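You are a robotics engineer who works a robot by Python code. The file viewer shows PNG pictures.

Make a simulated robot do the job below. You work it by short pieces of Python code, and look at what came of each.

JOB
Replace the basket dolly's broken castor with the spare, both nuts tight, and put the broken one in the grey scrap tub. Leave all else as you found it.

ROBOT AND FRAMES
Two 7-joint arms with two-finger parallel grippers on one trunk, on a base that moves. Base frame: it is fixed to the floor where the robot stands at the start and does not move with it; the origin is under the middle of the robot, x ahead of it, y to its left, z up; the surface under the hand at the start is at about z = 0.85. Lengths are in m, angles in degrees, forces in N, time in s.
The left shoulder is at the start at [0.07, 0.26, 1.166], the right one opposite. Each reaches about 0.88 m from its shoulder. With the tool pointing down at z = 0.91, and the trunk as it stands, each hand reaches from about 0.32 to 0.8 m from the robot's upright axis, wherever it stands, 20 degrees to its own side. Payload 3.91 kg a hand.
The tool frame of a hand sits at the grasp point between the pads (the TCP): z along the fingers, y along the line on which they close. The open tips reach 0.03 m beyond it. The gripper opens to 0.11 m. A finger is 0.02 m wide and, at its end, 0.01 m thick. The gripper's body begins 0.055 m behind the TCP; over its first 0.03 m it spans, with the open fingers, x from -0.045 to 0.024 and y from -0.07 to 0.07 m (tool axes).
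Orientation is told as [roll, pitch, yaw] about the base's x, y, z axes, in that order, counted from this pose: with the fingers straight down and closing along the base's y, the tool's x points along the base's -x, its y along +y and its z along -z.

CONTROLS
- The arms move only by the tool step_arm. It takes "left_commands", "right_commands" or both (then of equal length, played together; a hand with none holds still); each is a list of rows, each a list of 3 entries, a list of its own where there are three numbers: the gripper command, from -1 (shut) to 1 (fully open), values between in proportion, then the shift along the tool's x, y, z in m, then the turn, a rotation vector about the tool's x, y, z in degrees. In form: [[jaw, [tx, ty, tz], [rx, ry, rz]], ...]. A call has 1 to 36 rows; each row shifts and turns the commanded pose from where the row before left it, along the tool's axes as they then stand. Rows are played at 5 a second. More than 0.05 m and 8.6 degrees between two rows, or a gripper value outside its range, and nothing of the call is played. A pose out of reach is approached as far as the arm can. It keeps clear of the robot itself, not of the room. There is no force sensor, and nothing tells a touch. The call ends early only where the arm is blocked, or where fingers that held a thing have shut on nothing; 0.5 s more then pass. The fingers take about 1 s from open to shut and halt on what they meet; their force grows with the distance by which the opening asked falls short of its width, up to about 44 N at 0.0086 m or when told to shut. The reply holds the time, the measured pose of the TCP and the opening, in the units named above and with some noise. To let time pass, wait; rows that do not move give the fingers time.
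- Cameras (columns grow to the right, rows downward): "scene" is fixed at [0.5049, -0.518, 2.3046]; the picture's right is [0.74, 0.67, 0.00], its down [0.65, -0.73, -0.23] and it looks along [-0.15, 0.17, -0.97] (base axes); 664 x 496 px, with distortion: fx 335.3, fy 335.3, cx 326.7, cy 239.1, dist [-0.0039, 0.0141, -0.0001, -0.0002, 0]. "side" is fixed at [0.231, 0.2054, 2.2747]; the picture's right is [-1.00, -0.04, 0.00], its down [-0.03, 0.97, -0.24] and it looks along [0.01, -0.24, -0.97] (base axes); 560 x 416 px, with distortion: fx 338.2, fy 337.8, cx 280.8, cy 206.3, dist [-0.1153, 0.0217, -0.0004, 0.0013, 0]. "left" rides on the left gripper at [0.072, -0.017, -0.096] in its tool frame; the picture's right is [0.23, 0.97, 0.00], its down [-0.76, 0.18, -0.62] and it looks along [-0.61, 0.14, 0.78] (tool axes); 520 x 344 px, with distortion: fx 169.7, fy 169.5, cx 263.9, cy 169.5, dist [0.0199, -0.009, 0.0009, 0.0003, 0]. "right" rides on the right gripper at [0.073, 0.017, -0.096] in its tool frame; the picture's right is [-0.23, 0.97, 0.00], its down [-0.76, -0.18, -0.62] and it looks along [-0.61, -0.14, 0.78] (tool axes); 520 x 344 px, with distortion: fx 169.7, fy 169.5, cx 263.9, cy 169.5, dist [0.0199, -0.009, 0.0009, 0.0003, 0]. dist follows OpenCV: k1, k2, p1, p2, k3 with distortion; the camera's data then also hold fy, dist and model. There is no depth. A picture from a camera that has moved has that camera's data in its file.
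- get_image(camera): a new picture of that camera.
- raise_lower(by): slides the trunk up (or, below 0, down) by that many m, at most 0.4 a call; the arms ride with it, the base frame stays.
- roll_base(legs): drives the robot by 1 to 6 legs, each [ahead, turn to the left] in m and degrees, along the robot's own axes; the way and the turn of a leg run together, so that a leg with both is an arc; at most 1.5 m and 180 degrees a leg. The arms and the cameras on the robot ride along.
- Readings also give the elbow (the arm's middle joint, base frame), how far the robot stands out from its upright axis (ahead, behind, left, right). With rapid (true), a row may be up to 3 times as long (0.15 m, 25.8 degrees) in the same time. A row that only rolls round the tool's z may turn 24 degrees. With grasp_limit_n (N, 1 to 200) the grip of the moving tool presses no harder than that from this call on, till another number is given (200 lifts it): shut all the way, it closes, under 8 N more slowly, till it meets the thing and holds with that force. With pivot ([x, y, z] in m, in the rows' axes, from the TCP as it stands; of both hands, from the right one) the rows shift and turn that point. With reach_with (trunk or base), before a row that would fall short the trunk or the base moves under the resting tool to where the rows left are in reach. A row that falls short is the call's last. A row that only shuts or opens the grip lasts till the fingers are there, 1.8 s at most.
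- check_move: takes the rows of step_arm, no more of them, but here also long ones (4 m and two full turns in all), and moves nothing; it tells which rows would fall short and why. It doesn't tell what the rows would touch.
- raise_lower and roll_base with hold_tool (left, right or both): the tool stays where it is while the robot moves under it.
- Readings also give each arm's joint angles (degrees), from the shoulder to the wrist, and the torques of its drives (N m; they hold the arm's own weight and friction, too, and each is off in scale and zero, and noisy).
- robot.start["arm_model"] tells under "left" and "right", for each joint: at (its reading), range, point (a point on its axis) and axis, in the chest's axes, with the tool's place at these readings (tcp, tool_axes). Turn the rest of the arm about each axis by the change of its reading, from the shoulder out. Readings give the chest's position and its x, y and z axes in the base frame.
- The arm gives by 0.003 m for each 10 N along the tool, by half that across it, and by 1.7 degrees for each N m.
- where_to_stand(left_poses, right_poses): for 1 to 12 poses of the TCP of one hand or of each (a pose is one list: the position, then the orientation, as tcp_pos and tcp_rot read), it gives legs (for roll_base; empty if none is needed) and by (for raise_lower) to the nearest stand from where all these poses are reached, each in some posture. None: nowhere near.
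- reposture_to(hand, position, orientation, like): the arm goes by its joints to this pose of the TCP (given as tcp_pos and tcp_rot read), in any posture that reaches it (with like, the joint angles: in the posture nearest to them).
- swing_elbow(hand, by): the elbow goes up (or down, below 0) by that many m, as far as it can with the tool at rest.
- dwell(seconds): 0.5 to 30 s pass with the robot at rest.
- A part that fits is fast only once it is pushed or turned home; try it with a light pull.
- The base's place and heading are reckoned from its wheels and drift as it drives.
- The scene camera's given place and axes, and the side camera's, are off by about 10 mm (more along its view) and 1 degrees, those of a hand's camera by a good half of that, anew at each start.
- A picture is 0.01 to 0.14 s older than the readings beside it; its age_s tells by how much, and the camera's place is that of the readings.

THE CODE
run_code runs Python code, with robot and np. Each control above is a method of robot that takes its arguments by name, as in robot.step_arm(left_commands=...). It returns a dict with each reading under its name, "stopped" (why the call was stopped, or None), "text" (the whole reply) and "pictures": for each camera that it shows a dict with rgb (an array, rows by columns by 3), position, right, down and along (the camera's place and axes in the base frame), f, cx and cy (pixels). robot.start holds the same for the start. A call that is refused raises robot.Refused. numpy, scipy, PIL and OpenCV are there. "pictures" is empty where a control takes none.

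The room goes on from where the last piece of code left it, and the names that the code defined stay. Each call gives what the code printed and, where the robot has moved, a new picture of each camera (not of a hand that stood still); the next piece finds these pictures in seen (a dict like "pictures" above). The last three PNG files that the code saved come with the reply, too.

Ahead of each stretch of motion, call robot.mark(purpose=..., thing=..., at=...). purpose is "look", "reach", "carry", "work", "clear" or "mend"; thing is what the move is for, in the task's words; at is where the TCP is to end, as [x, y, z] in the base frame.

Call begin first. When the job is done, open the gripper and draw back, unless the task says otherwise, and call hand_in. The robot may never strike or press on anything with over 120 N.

Request:
begin()

```text
The code runs in /workdir/runs/start0.
clock: 0.0
left_tcp_pos: [0.5531, 0.2596, 1.0996]
left_tcp_rot: [0.0, 0.0, -0.1]
left_opening: 0.1098
left_joint angles: [126.1, 27.4, -115.2, 89.5, -83.6, 31.6, 146.8]
left_joint torques: [17.22, -1.55, 8.93, -3.36, 0.0, 0.05, -0.21]
left_elbow: [0.3613, 0.4098, 1.3633]
right_tcp_pos: [0.3761, -0.0885, 1.1003]
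right_tcp_rot: [0.0, 0.0, 0.0]
right_opening: 0.11
right_joint angles: [120.8, 15.7, -84.1, 124.5, -83.6, 32.3, -157.7]
right_joint torques: [18.49, 0.1, 9.48, -3.62, -0.06, 0.24, 0.09]
right_elbow: [0.3857, -0.3305, 1.3611]
trunk travel left (down, up): [-0.676, 0.264]
robot x, y, heading: [-0.0034, 0.0001, -0.1]
stands out: [0.607, 0.284, 0.49, 0.4]
chest position: [0.0012, -0.0006, 1.166]
chest axes: [[1.0, 0.0, -0.0002], [0.0, 1.0, -0.0001], [0.0002, 0.0001, 1.0]]
at 0 s; pictures: scene, right, left, side
```

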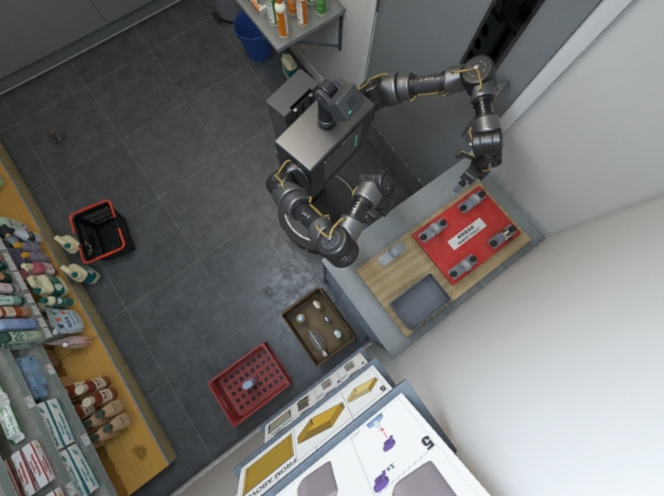

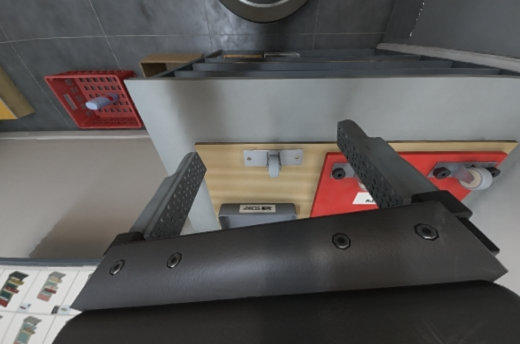

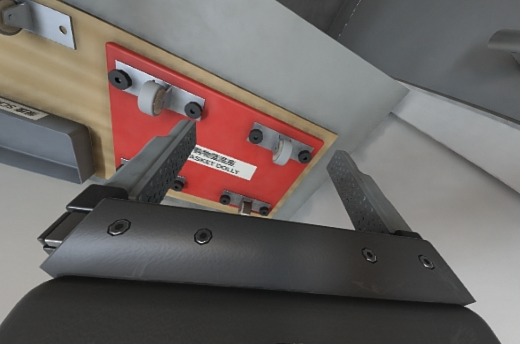

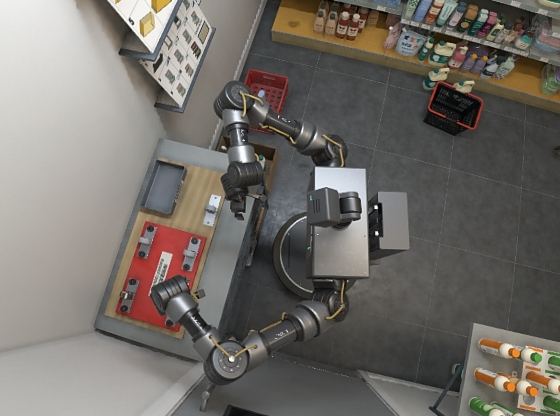

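```python
import cv2, numpy as np
from PIL import Image
print(robot.start.keys())
print(robot.start['arm_model'])
P=robot.start['pictures']
for k,v in P.items():
    print(k,{a:b for a,b in v.items() if a!='rgb'})
def crop(p,box,s,name):
    im=Image.fromarray(p['rgb'] if isinstance(p,dict) else p).crop(box)
    im=im.resize((int(im.width*s),int(im.height*s)),Image.BICUBIC); im.save(name)
crop(P['scene'],(340,160,560,360),5,'a.png')
crop(P['side'],(90,130,270,370),5,'b.png')
crop(P['left'],(0,0,350,240),4,'c.png')
```

```text
dict_keys(['stopped', 'text', 'clock', 'left_tcp_pos', 'left_tcp_rot', 'left_opening', 'left_joint angles', 'left_joint torques', 'left_elbow', 'right_tcp_pos', 'right_tcp_rot', 'right_opening', 'right_joint angles', 'right_joint torques', 'right_elbow', 'trunk travel left (down, up)', 'robot x, y, heading', 'stands out', 'chest position', 'chest axes', 'pictures', 'arm_model'])
{'left': {'at': [126.1, 27.37, -115.19, 89.51, -83.65, 31.63, 146.79], 'range': [[-66.0, 170.0], [-23.0, 147.0], [-147.0, 147.0], [2.0, 144.0], [-84.0, 84.0], [-115.0, 115.0], [-172.0, 172.0]], 'point': [[0.0698, 0.1877, 0.0001], [0.0698, 0.2601, 0.0001], [0.1512, 0.3123, 0.0595], [0.3595, 0.4091, 0.1951], [0.5192, 0.238, 0.1895], [0.5532, 0.2602, 0.1235], [0.5532, 0.2602, 0.0685]], 'axis': [[0.0, -1.0, -0.0001], [-0.5894, -0.0001, 0.8079], [-0.7175, -0.4597, -0.5234], [0.3753, 0.378, -0.8463], [-0.7124, -0.4665, -0.5243], [-0.5478, 0.8366, 0.0], [0.0002, 0.0001, 1.0]], 'slides': [False, False, False, False, False, False, False], 'tcp': [0.5531, 0.2602, -0.0665], 'tool_axes': [[-1.0, -0.0002, 0.0002], [-0.0002, 1.0, -0.0001], [-0.0002, -0.0001, -1.0]]}, 'right': {'at': [120.83, 15.67, -84.07, 124.52, -83.65, 32.33, -157.74], 'range': [[-66.0, 170.0], [-23.0, 147.0], [-147.0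, 147.0], [2.0, 144.0], [-84.0, 84.0], [-115.0, 115.0], [-172.0, 172.0]], 'point': [[0.0698, -0.1879, 0.0001], [0.0698, -0.2602, 0.0001], [0.1636, -0.2909, 0.0561], [0.3881, -0.3328, 0.1938], [0.3377, -0.1042, 0.1888], [0.376, -0.0884, 0.1233], [0.376, -0.0884, 0.0683]], 'axis': [[0.0, -1.0, -0.0001], [0.5126, 0.0001, -0.8586], [0.8267, -0.2702, 0.4935], [-0.5338, -0.0994, 0.8397], [0.7819, 0.32, 0.5349], [-0.379, 0.9254, 0.0004], [0.0001, 0.0005, -1.0]], 'slides': [False, False, False, False, False, False, False], 'tcp': [0.3761, -0.0884, -0.0667], 'tool_axes': [[-1.0, -0.0002, -0.0001], [-0.0002, 1.0, 0.0005], [0.0001, 0.0005, -1.0]]}}
scene {'position': array([ 0.5049, -0.518 ,  2.3046]), 'right': array([0.7445, 0.6677, 0.    ]), 'down': array([ 0.6505, -0.7253, -0.2255]), 'along': array([-0.1505,  0.1678, -0.9743]), 'f': 335.3, 'cx': 326.7, 'cy': 239.1, 'fy': 335.3, 'dist': array([-0.0039,  0.0141, -0.0001, -0.0002,  0.    ]), 'model': 'radial', 'age_s': 0.053}
right {'position': array([ 0.3048, -0.0721,  1.1949]), 'right': array([2.263e-01, 9.741e-01, 4.000e-04]), 'down': array([ 0.7606, -0.177 ,  0.6246]), 'along': array([ 0.6085, -0.1411, -0.781 ]), 'f': 169.7, 'cx': 263.9, 'cy': 169.5, 'fy': 169.5, 'dist': array([ 0.0199, -0.009 ,  0.0009,  0.0003,  0.    ]), 'model': 'radial', 'age_s': 0.022}
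left {'position': array([0.4824, 0.2422, 1.1958]), 'right': array([-2.275e-01,  9.738e-01,  6.000e-04]), 'down': array([0.7624, 0.1778, 0.6223]), 'along': array([ 0.6058,  0.1421, -0.7828]), 'f': 169.7, 'cx': 263.9, 'cy': 169.5, 'fy': 169.5, 'dist': array([ 0.0199, -0.009 ,  0.0009,  0.0003,  0.    ]), 'model': 'radial', 'age_s': 0.029}
side {'position': array([0.231 , 0.2054, 2.2747]), 'right': array([-0.9994, -0.0353,  0.    ]), 'down': array([-0.0343,  0.9706, -0.2384]), 'along': array([ 0.0084, -0.2382, -0.9712]), 'f': 338.2, 'cx': 280.8, 'cy': 206.3, 'fy': 337.8, 'dist': array([-0.1153,  0.0217, -0.0004,  0.0013,  0.    ]), 'model': 'radial', 'age_s': 0.03}
at 0 s; pictures: a.png, b.png, c.png
```

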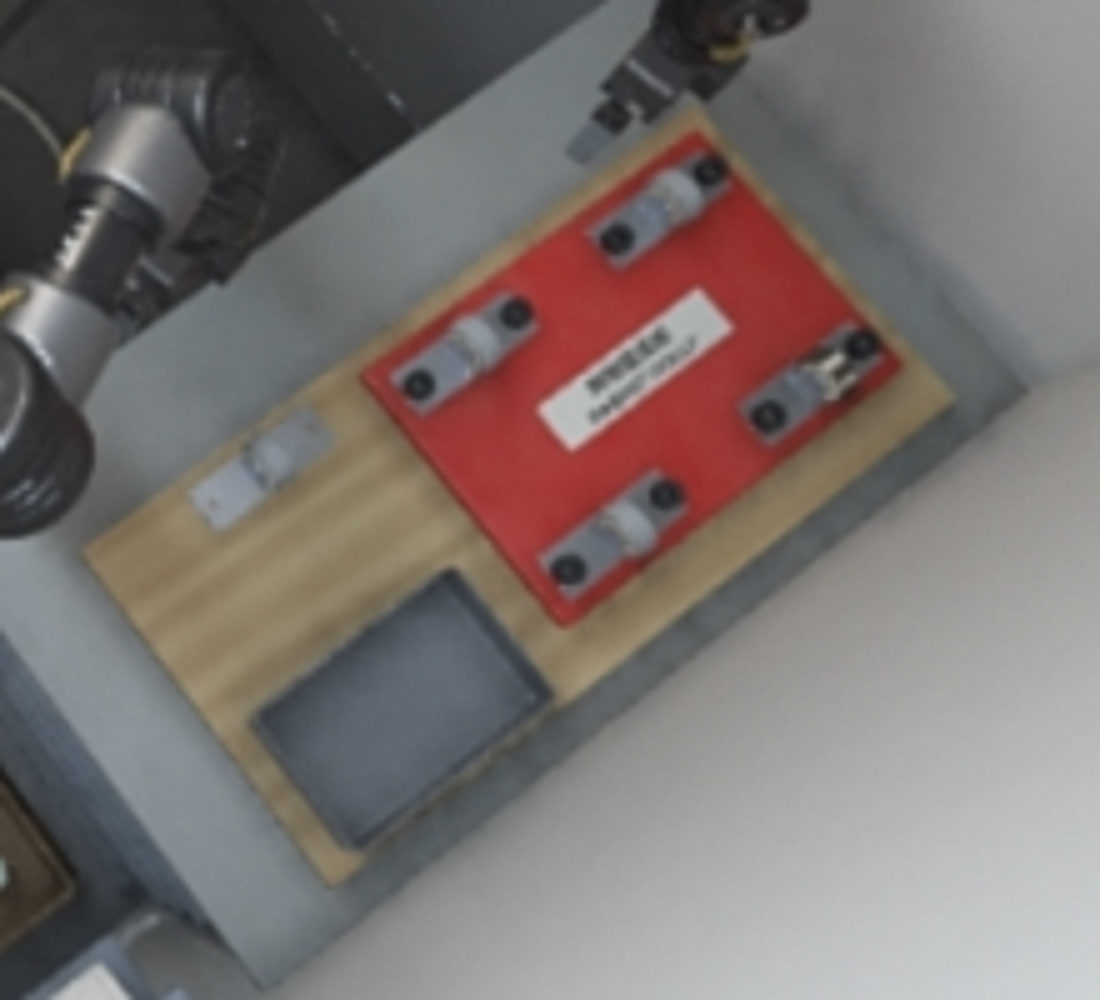

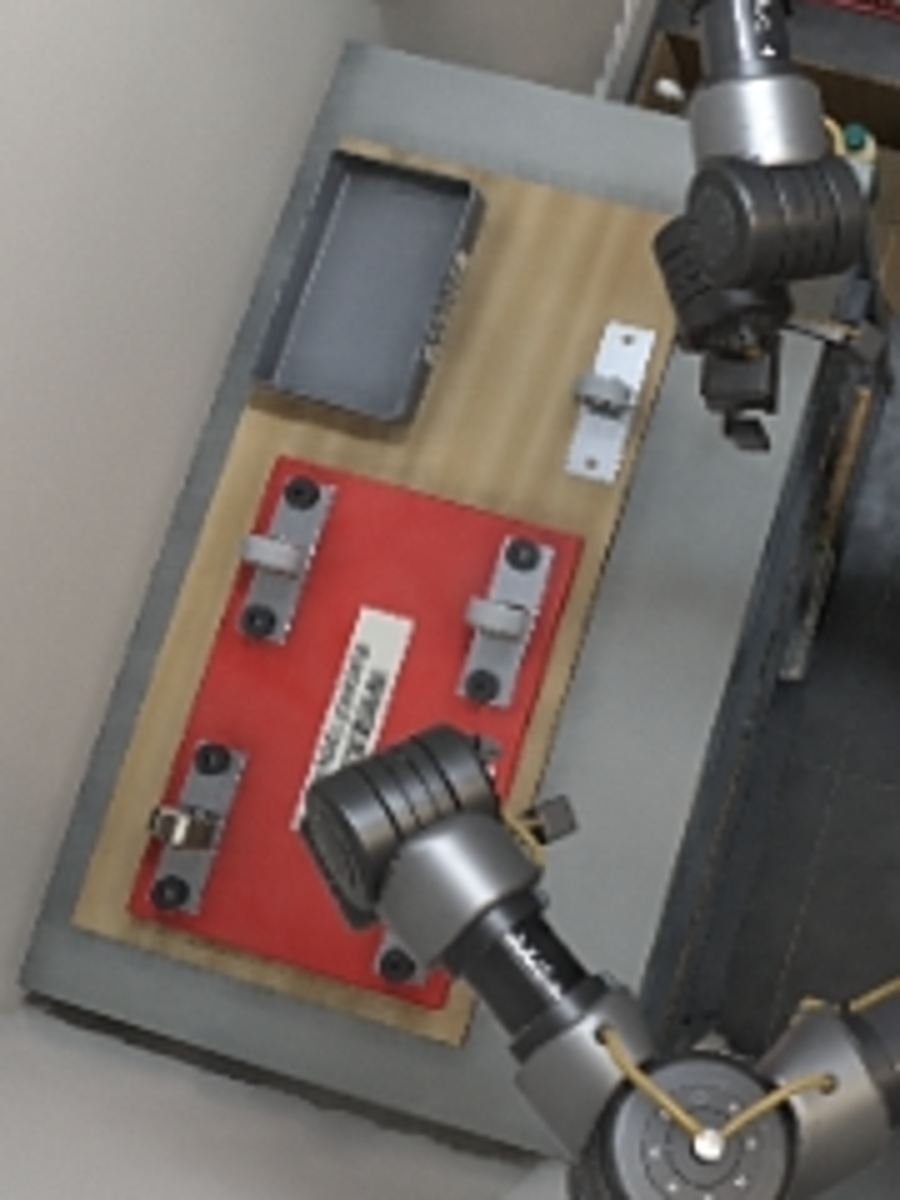

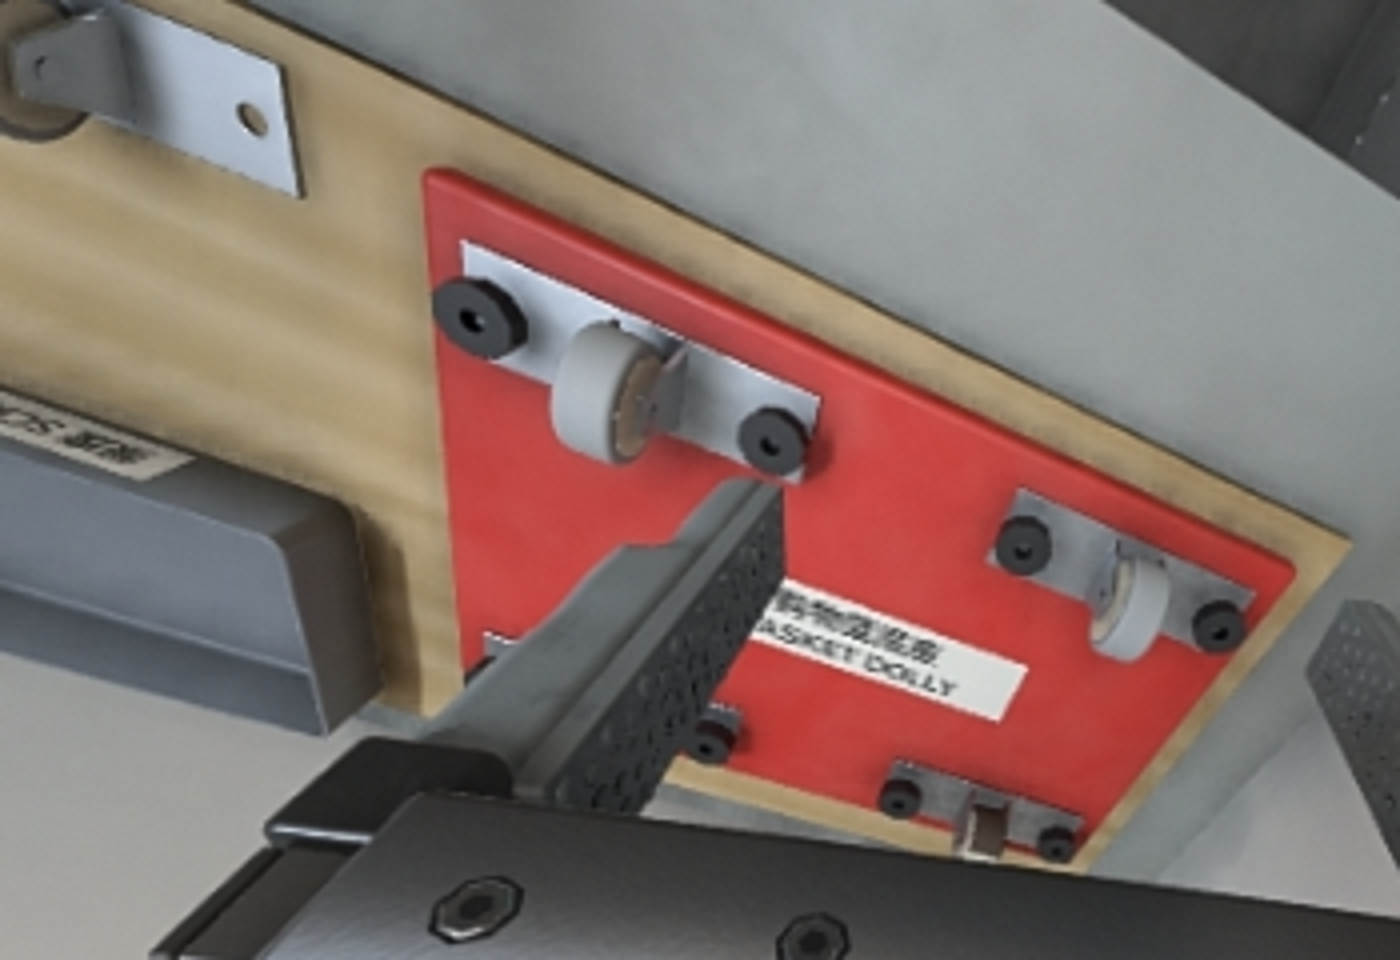

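```python
from scipy.spatial.transform import Rotation as Rot
def avg(cam,n=6):
    ps=[robot.get_image(camera=cam)['pictures'][cam] for _ in range(n)]
    p=dict(ps[-1]); p['rgb']=np.clip(np.mean([q['rgb'].astype(float) for q in ps],0),0,255).astype(np.uint8)
    for k in ['position','right','down','along']: p[k]=np.mean([q[k] for q in ps],0)
    return p
def K(p): return np.array([[p['f'],0,p['cx']],[0,p['fy'],p['cy']],[0,0,1.]])
def RC(p): return np.array([p['right'],p['down'],p['along']]).T
def ray(p,uv):
    x=cv2.undistortPoints(np.array([[uv]],float),K(p),np.array(p['dist'],float))[0,0]
    d=RC(p)@np.array([x[0],x[1],1.]); return np.array(p['position']),d/np.linalg.norm(d)
def onz(p,uv,z):
    o,d=ray(p,uv); return o+d*(z-o[2])/d[2]
def proj(p,X):
    X=np.atleast_2d(np.array(X,float)); c=(X-p['position'])@RC(p)
    return cv2.projectPoints(c,np.zeros(3),np.zeros(3),K(p),np.array(p['dist'],float))[0][:,0]
def tri(obs):
    A=np.zeros((3,3));b=np.zeros(3)
    for p,uv in obs:
        o,d=ray(p,uv);M=np.eye(3)-np.outer(d,d);A+=M;b+=M@o
    X=np.linalg.solve(A,b); return X,[np.round(proj(p,X)[0]-uv,1) for p,uv in obs]
def unc(x,y,box,s): return (box[0]+(x+0.5)/s-0.5, box[1]+(y+0.5)/s-0.5)
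A0={c:avg(c) for c in ['scene','side','left','right']}
crop(A0['left'],(200,170,290,230),14,'a.png')
crop(A0['right'],(180,120,400,240),6,'b.png')
crop(A0['left'],(90,45,220,135),10,'c.png')
print(robot.get_image(camera='left')['clock'] if 'clock' in robot.get_image(camera='left') else '')
```

```text
at 0 s; pictures: a.png, b.png, c.png
```

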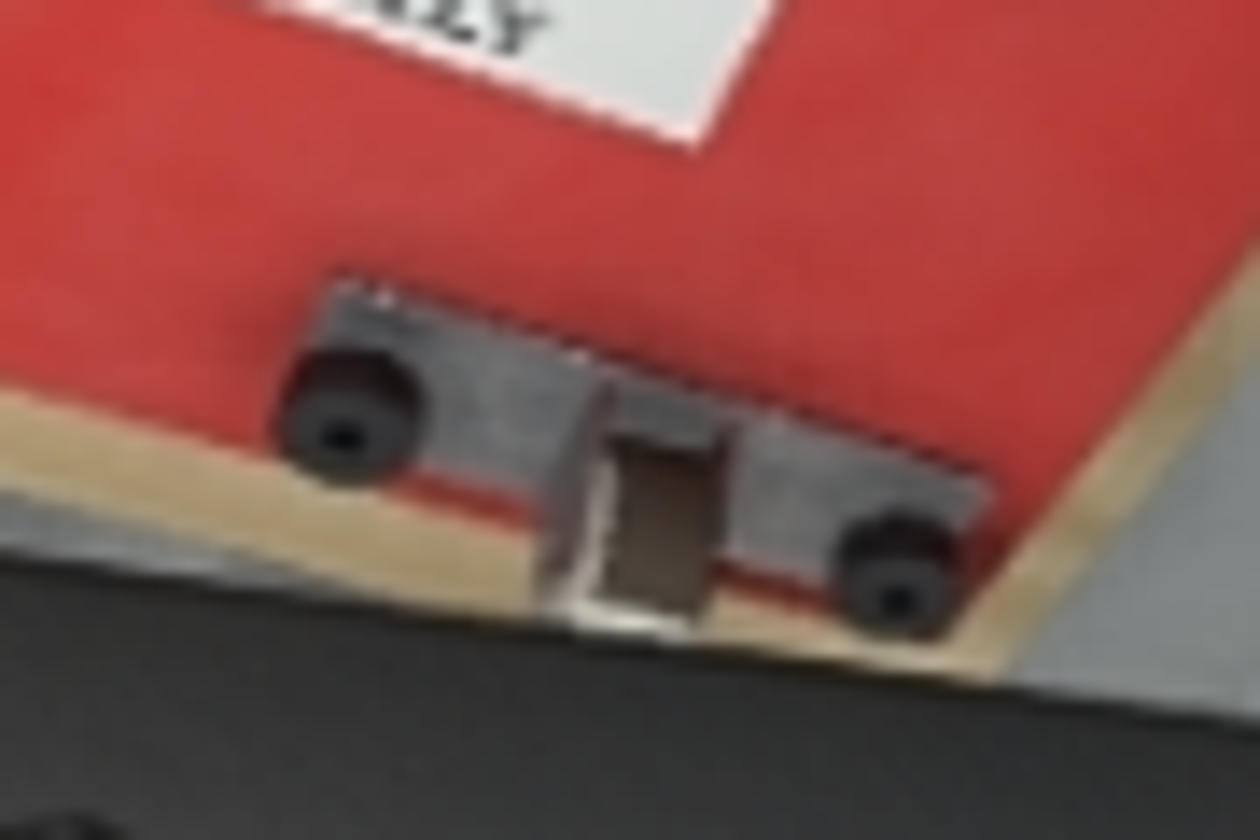

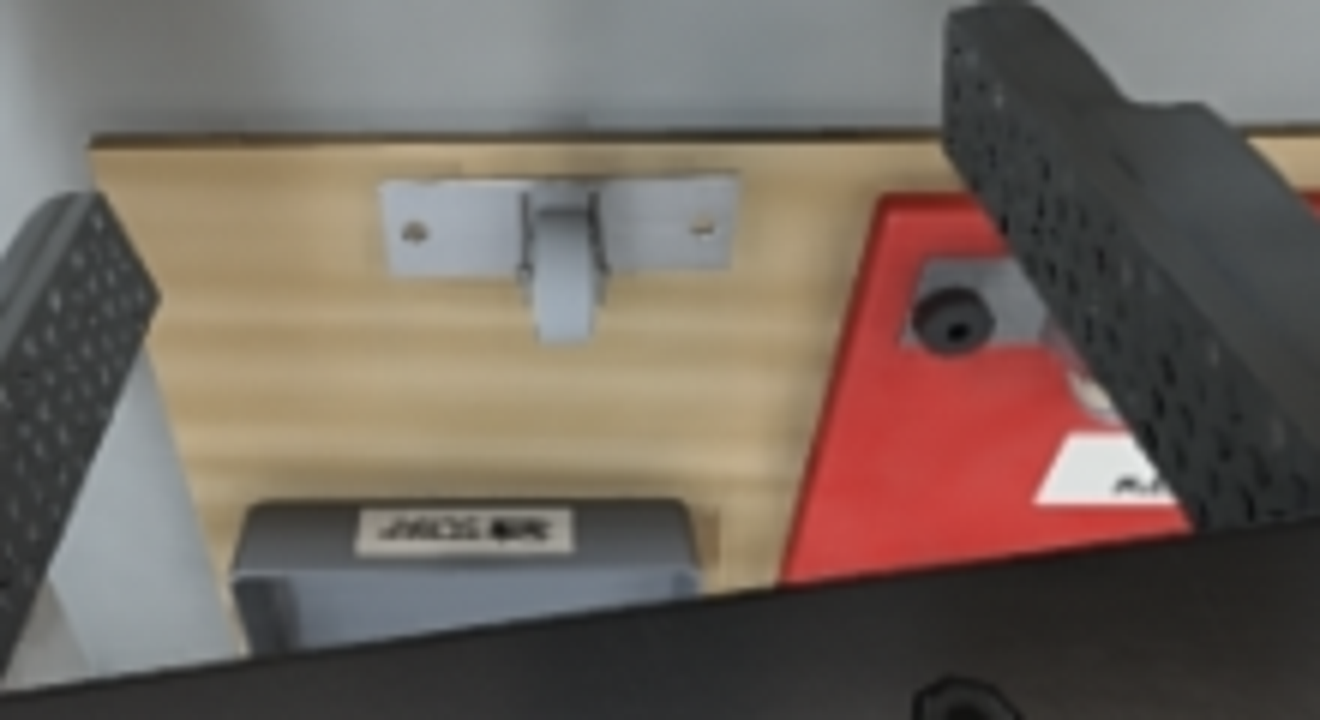

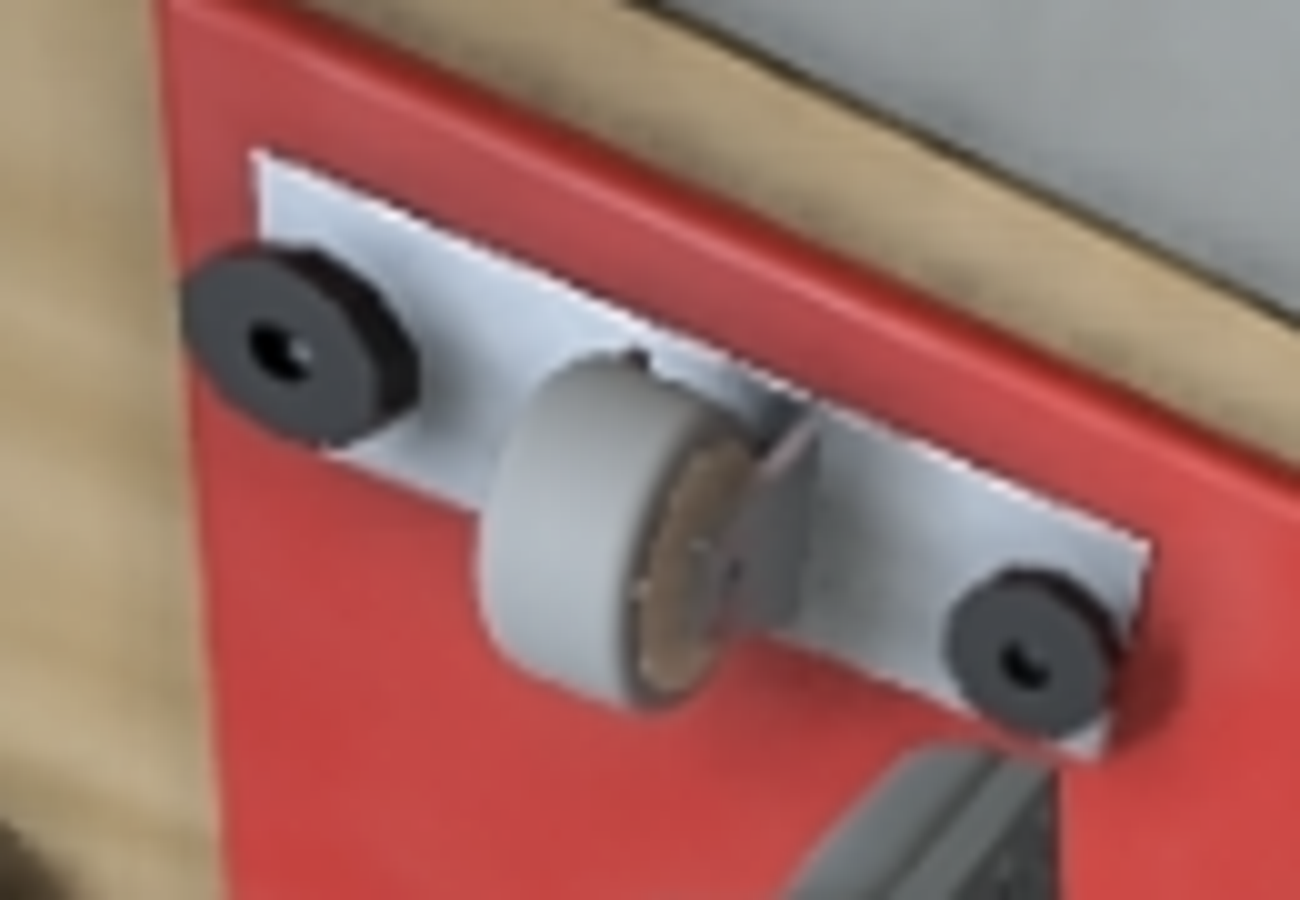

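```python
S=lambda x,y:(A0['scene'],unc(x,y,(340,160),5)); D=lambda x,y:(A0['side'],unc(x,y,(90,130),5))
L4=lambda x,y:(A0['left'],unc(x,y,(0,0),4)); L10=lambda x,y:(A0['left'],unc(x,y,(90,45),10)); L14=lambda x,y:(A0['left'],unc(x,y,(200,170),14)); R6=lambda x,y:(A0['right'],unc(x,y,(180,120),6))
F={'N1':[L10(280,350),R6(958,329),S(418,385),D(521,553)],
'N1h':[L10(280,350),R6(958,329)],
'N2':[L10(1025,665),S(515,314),D(481,686)],
'N3':[L4(1023,549),S(616,240)],
'N4':[L4(1219,630),S(709,173),D(397,964)],
'B1':[L14(343,436),S(768,417),D(211,760)],
'B2':[L14(897,598),S(862,345),D(169,892)],
'holeL':[L4(252,119),R6(703,226),S(311,433),D(591,463)],
'holeLh':[L4(252,119),R6(703,226)],
'holeR':[R6(414,232),S(213,503),D(628,340)],
'sp c1':[L4(281,64),R6(741,174)],'sp c2':[L4(301,197),R6(728,268)],
'pl c1':[L10(253,150),R6(925,258)],
'red c':[L4(425,175),R6(878,202),S(360,377),D(583,538)],
'red c2':[L4(1295,570),S(700,130),D(443,1008)],
'red c3':[S(903,363),D(129,912)],'red c4':[S(565,627),D(280,456)],
'tub1':[S(455,568),D(405,420),R6(700,570),L4(280,545)],'tub2':[S(250,720),D(476,182),R6(234,576)],'tub3':[S(355,850),D(335,152)],'tub4':[S(555,695),D(252,380)],
'wood':[R6(90,148),S(82,552)],'wood2':[L4(1352,540),S(693,95),D(462,1046)],'wood3':[S(955,400),D(72,920)],
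'tab3':[S(1028,390),D(20,990)],'tab4':[S(265,990),D(348,42)]}
for k,o in F.items():
    X,e=tri(o);print(k,X.round(4),[list(a) for a in e])
crop(A0['scene'],(400,0,664,300),4,'a.png')
crop(A0['right'],(410,140,520,220),10,'b.png')
crop(A0['left'],(0,0,100,70),10,'c.png')
```

```text
N1 [0.5933 0.0263 0.8913] [[np.float64(-0.5), np.float64(0.9)], [np.float64(-6.6), np.float64(0.4)], [np.float64(2.4), np.float64(-1.8)], [np.float64(1.2), np.float64(0.7)]]
N1h [0.5863 0.0366 0.9028] [[np.float64(0.5), np.float64(-0.8)], [np.float64(-0.2), np.float64(0.6)]]
N2 [0.6232 0.1329 0.8705] [[np.float64(-1.0), np.float64(-1.6)], [np.float64(1.8), np.float64(0.5)], [np.float64(1.2), np.float64(-0.1)]]
N3 [0.649  0.2581 0.8604] [[np.float64(-2.0), np.float64(-3.9)], [np.float64(2.2), np.float64(-0.2)]]
N4 [0.6705 0.3638 0.8773] [[np.float64(-6.8), np.float64(-2.4)], [np.float64(3.0), np.float64(-1.6)], [np.float64(1.3), np.float64(1.0)]]
B1 [0.8438 0.2078 0.8843] [[np.float64(-3.2), np.float64(-3.1)], [np.float64(3.3), np.float64(-0.6)], [np.float64(0.7), np.float64(0.3)]]
B2 [0.8649 0.3174 0.8879] [[np.float64(-4.6), np.float64(-2.9)], [np.float64(3.5), np.float64(-1.5)], [np.float64(1.0), np.float64(0.7)]]
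holeL [ 0.5501 -0.06    0.8547] [[np.float64(2.7), np.float64(3.2)], [np.float64(-5.3), np.float64(0.7)], [np.float64(1.6), np.float64(-1.6)], [np.float64(1.0), np.float64(0.3)]]
holeLh [ 0.5426 -0.0489  0.8685] [[np.float64(0.6), np.float64(-0.9)], [np.float64(-0.2), np.float64(0.6)]]
holeR [ 0.53   -0.1708  0.8472] [[np.float64(-2.9), np.float64(-0.1)], [np.float64(1.5), np.float64(0.1)], [np.float64(0.6), np.float64(0.7)]]
sp c1 [ 0.5229 -0.0325  0.8674] [[np.float64(0.6), np.float64(-1.0)], [np.float64(-0.2), np.float64(0.7)]]
sp c2 [ 0.566  -0.0413  0.8676] [[np.float64(0.6), np.float64(-0.8)], [np.float64(-0.2), np.float64(0.6)]]
pl c1 [0.5628 0.0291 0.8866] [[np.float64(0.5), np.float64(-0.8)], [np.float64(-0.2), np.float64(0.6)]]
red c [0.5504 0.0063 0.8628] [[np.float64(1.6), np.float64(0.6)], [np.float64(-5.7), np.float64(1.5)], [np.float64(1.7), np.float64(-1.7)], [np.float64(0.9), np.float64(0.3)]]
red c2 [0.6365 0.3986 0.8615] [[np.float64(-6.7), np.float64(-0.8)], [np.float64(1.6), np.float64(-1.7)], [np.float64(0.8), np.float64(1.1)]]
red c3 [0.9079 0.333  0.8595] [[np.float64(1.9), np.float64(0.3)], [np.float64(1.8), np.float64(-0.6)]]
red c4 [ 0.8232 -0.0571  0.861 ] [[np.float64(1.2), np.float64(0.4)], [np.float64(1.2), np.float64(-0.3)]]
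tub1 [ 0.712  -0.0834  0.8981] [[np.float64(1.6), np.float64(-1.7)], [np.float64(-1.1), np.float64(0.1)], [np.float64(-3.7), np.float64(-0.5)], [np.float64(0.1), np.float64(-1.9)]]
tub2 [ 0.6692 -0.2989  0.8942] [[np.float64(2.1), np.float64(-0.2)], [np.float64(0.1), np.float64(0.3)], [np.float64(-3.0), np.float64(-1.0)]]
tub3 [ 0.7973 -0.3267  0.8934] [[np.float64(1.0), np.float64(0.4)], [np.float64(1.0), np.float64(-0.2)]]
tub4 [ 0.8446 -0.1172  0.8903] [[np.float64(1.2), np.float64(0.4)], [np.float64(1.2), np.float64(-0.3)]]
wood [ 0.4686 -0.2822  0.8371] [[np.float64(-0.5), np.float64(-0.4)], [np.float64(0.3), np.float64(0.1)]]
wood2 [0.6147 0.4243 0.8598] [[np.float64(-5.9), np.float64(-0.1)], [np.float64(2.3), np.float64(-1.4)], [np.float64(1.9), np.float64(0.3)]]
wood3 [0.966  0.3448 0.8435] [[np.float64(1.8), np.float64(0.3)], [np.float64(1.7), np.float64(-0.5)]]
tab3 [1.0161 0.4083 0.824 ] [[np.float64(1.9), np.float64(0.3)], [np.float64(1.7), np.float64(-0.5)]]
tab4 [ 0.8222 -0.4574  0.8409] [[np.float64(0.9), np.float64(0.4)], [np.float64(0.8), np.float64(-0.2)]]
at 0 s; pictures: a.png, b.png, c.png
```

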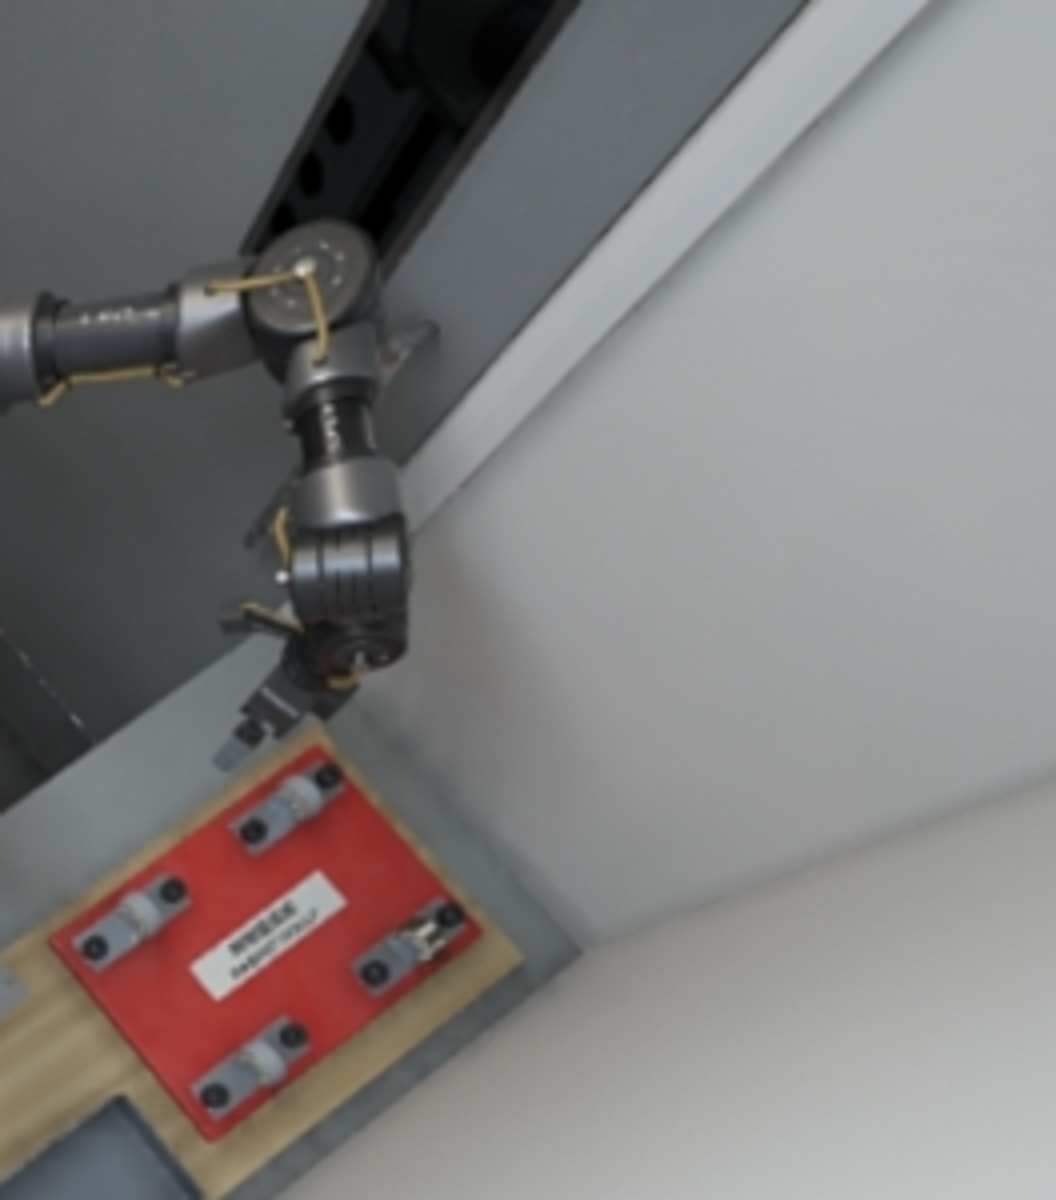

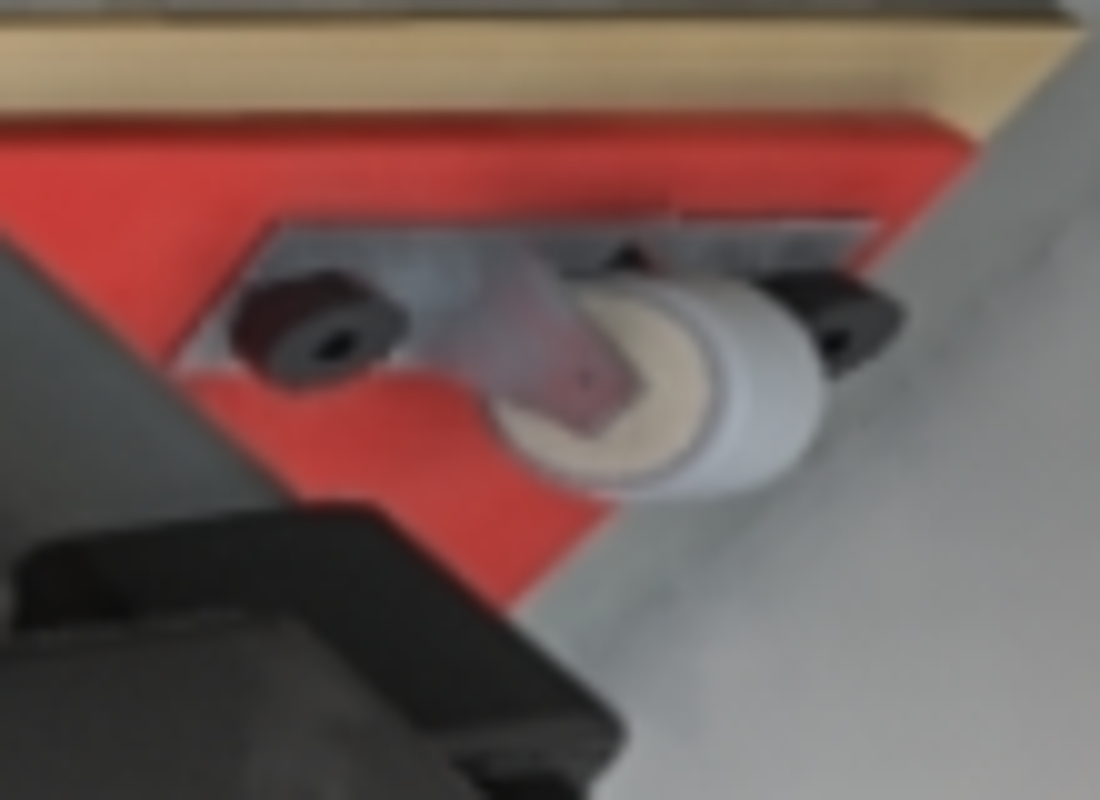

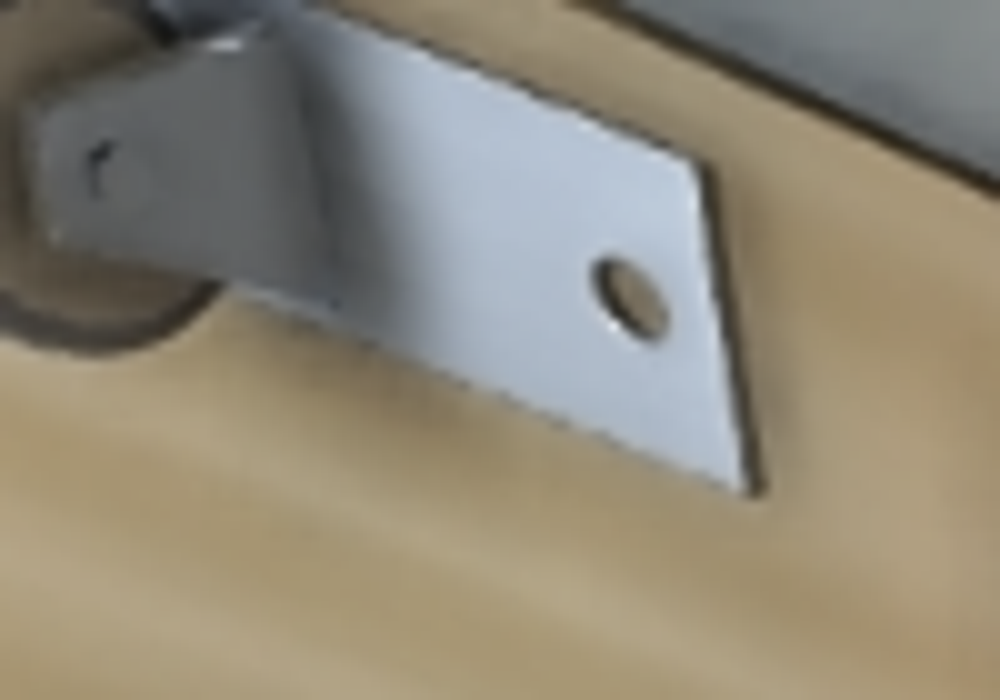

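```python
crop(A0['scene'],(240,60,480,340),4.5,'a.png')
crop(A0['side'],(180,130,460,416),4,'b.png')
crop(A0['right'],(100,0,520,130),3.3,'c.png')
for yaw in [0,-90,-180]:
  print(robot.where_to_stand(left_poses=[[0.865,0.32,0.91,0,0,yaw],[0.865,0.32,1.0,0,0,yaw],[0.84,0.21,0.91,0,0,yaw],[0.755,-0.2,0.93,0,0,-13],[0.54,-0.11,0.9,0,0,-13]])['text'])
```

```text
legs: [[0.0, 45.0], [0.1061, 0.0], [0.0, -105.0]]
by: 0.0
legs: [[0.0, 45.0], [0.1061, 0.0], [0.0, -105.0]]
by: 0.0
legs: [[0.0, 45.0], [0.1061, 0.0], [0.0, -105.0]]
by: 0.0
at 0 s; pictures: scene, side, a.png, b.png, c.png
```

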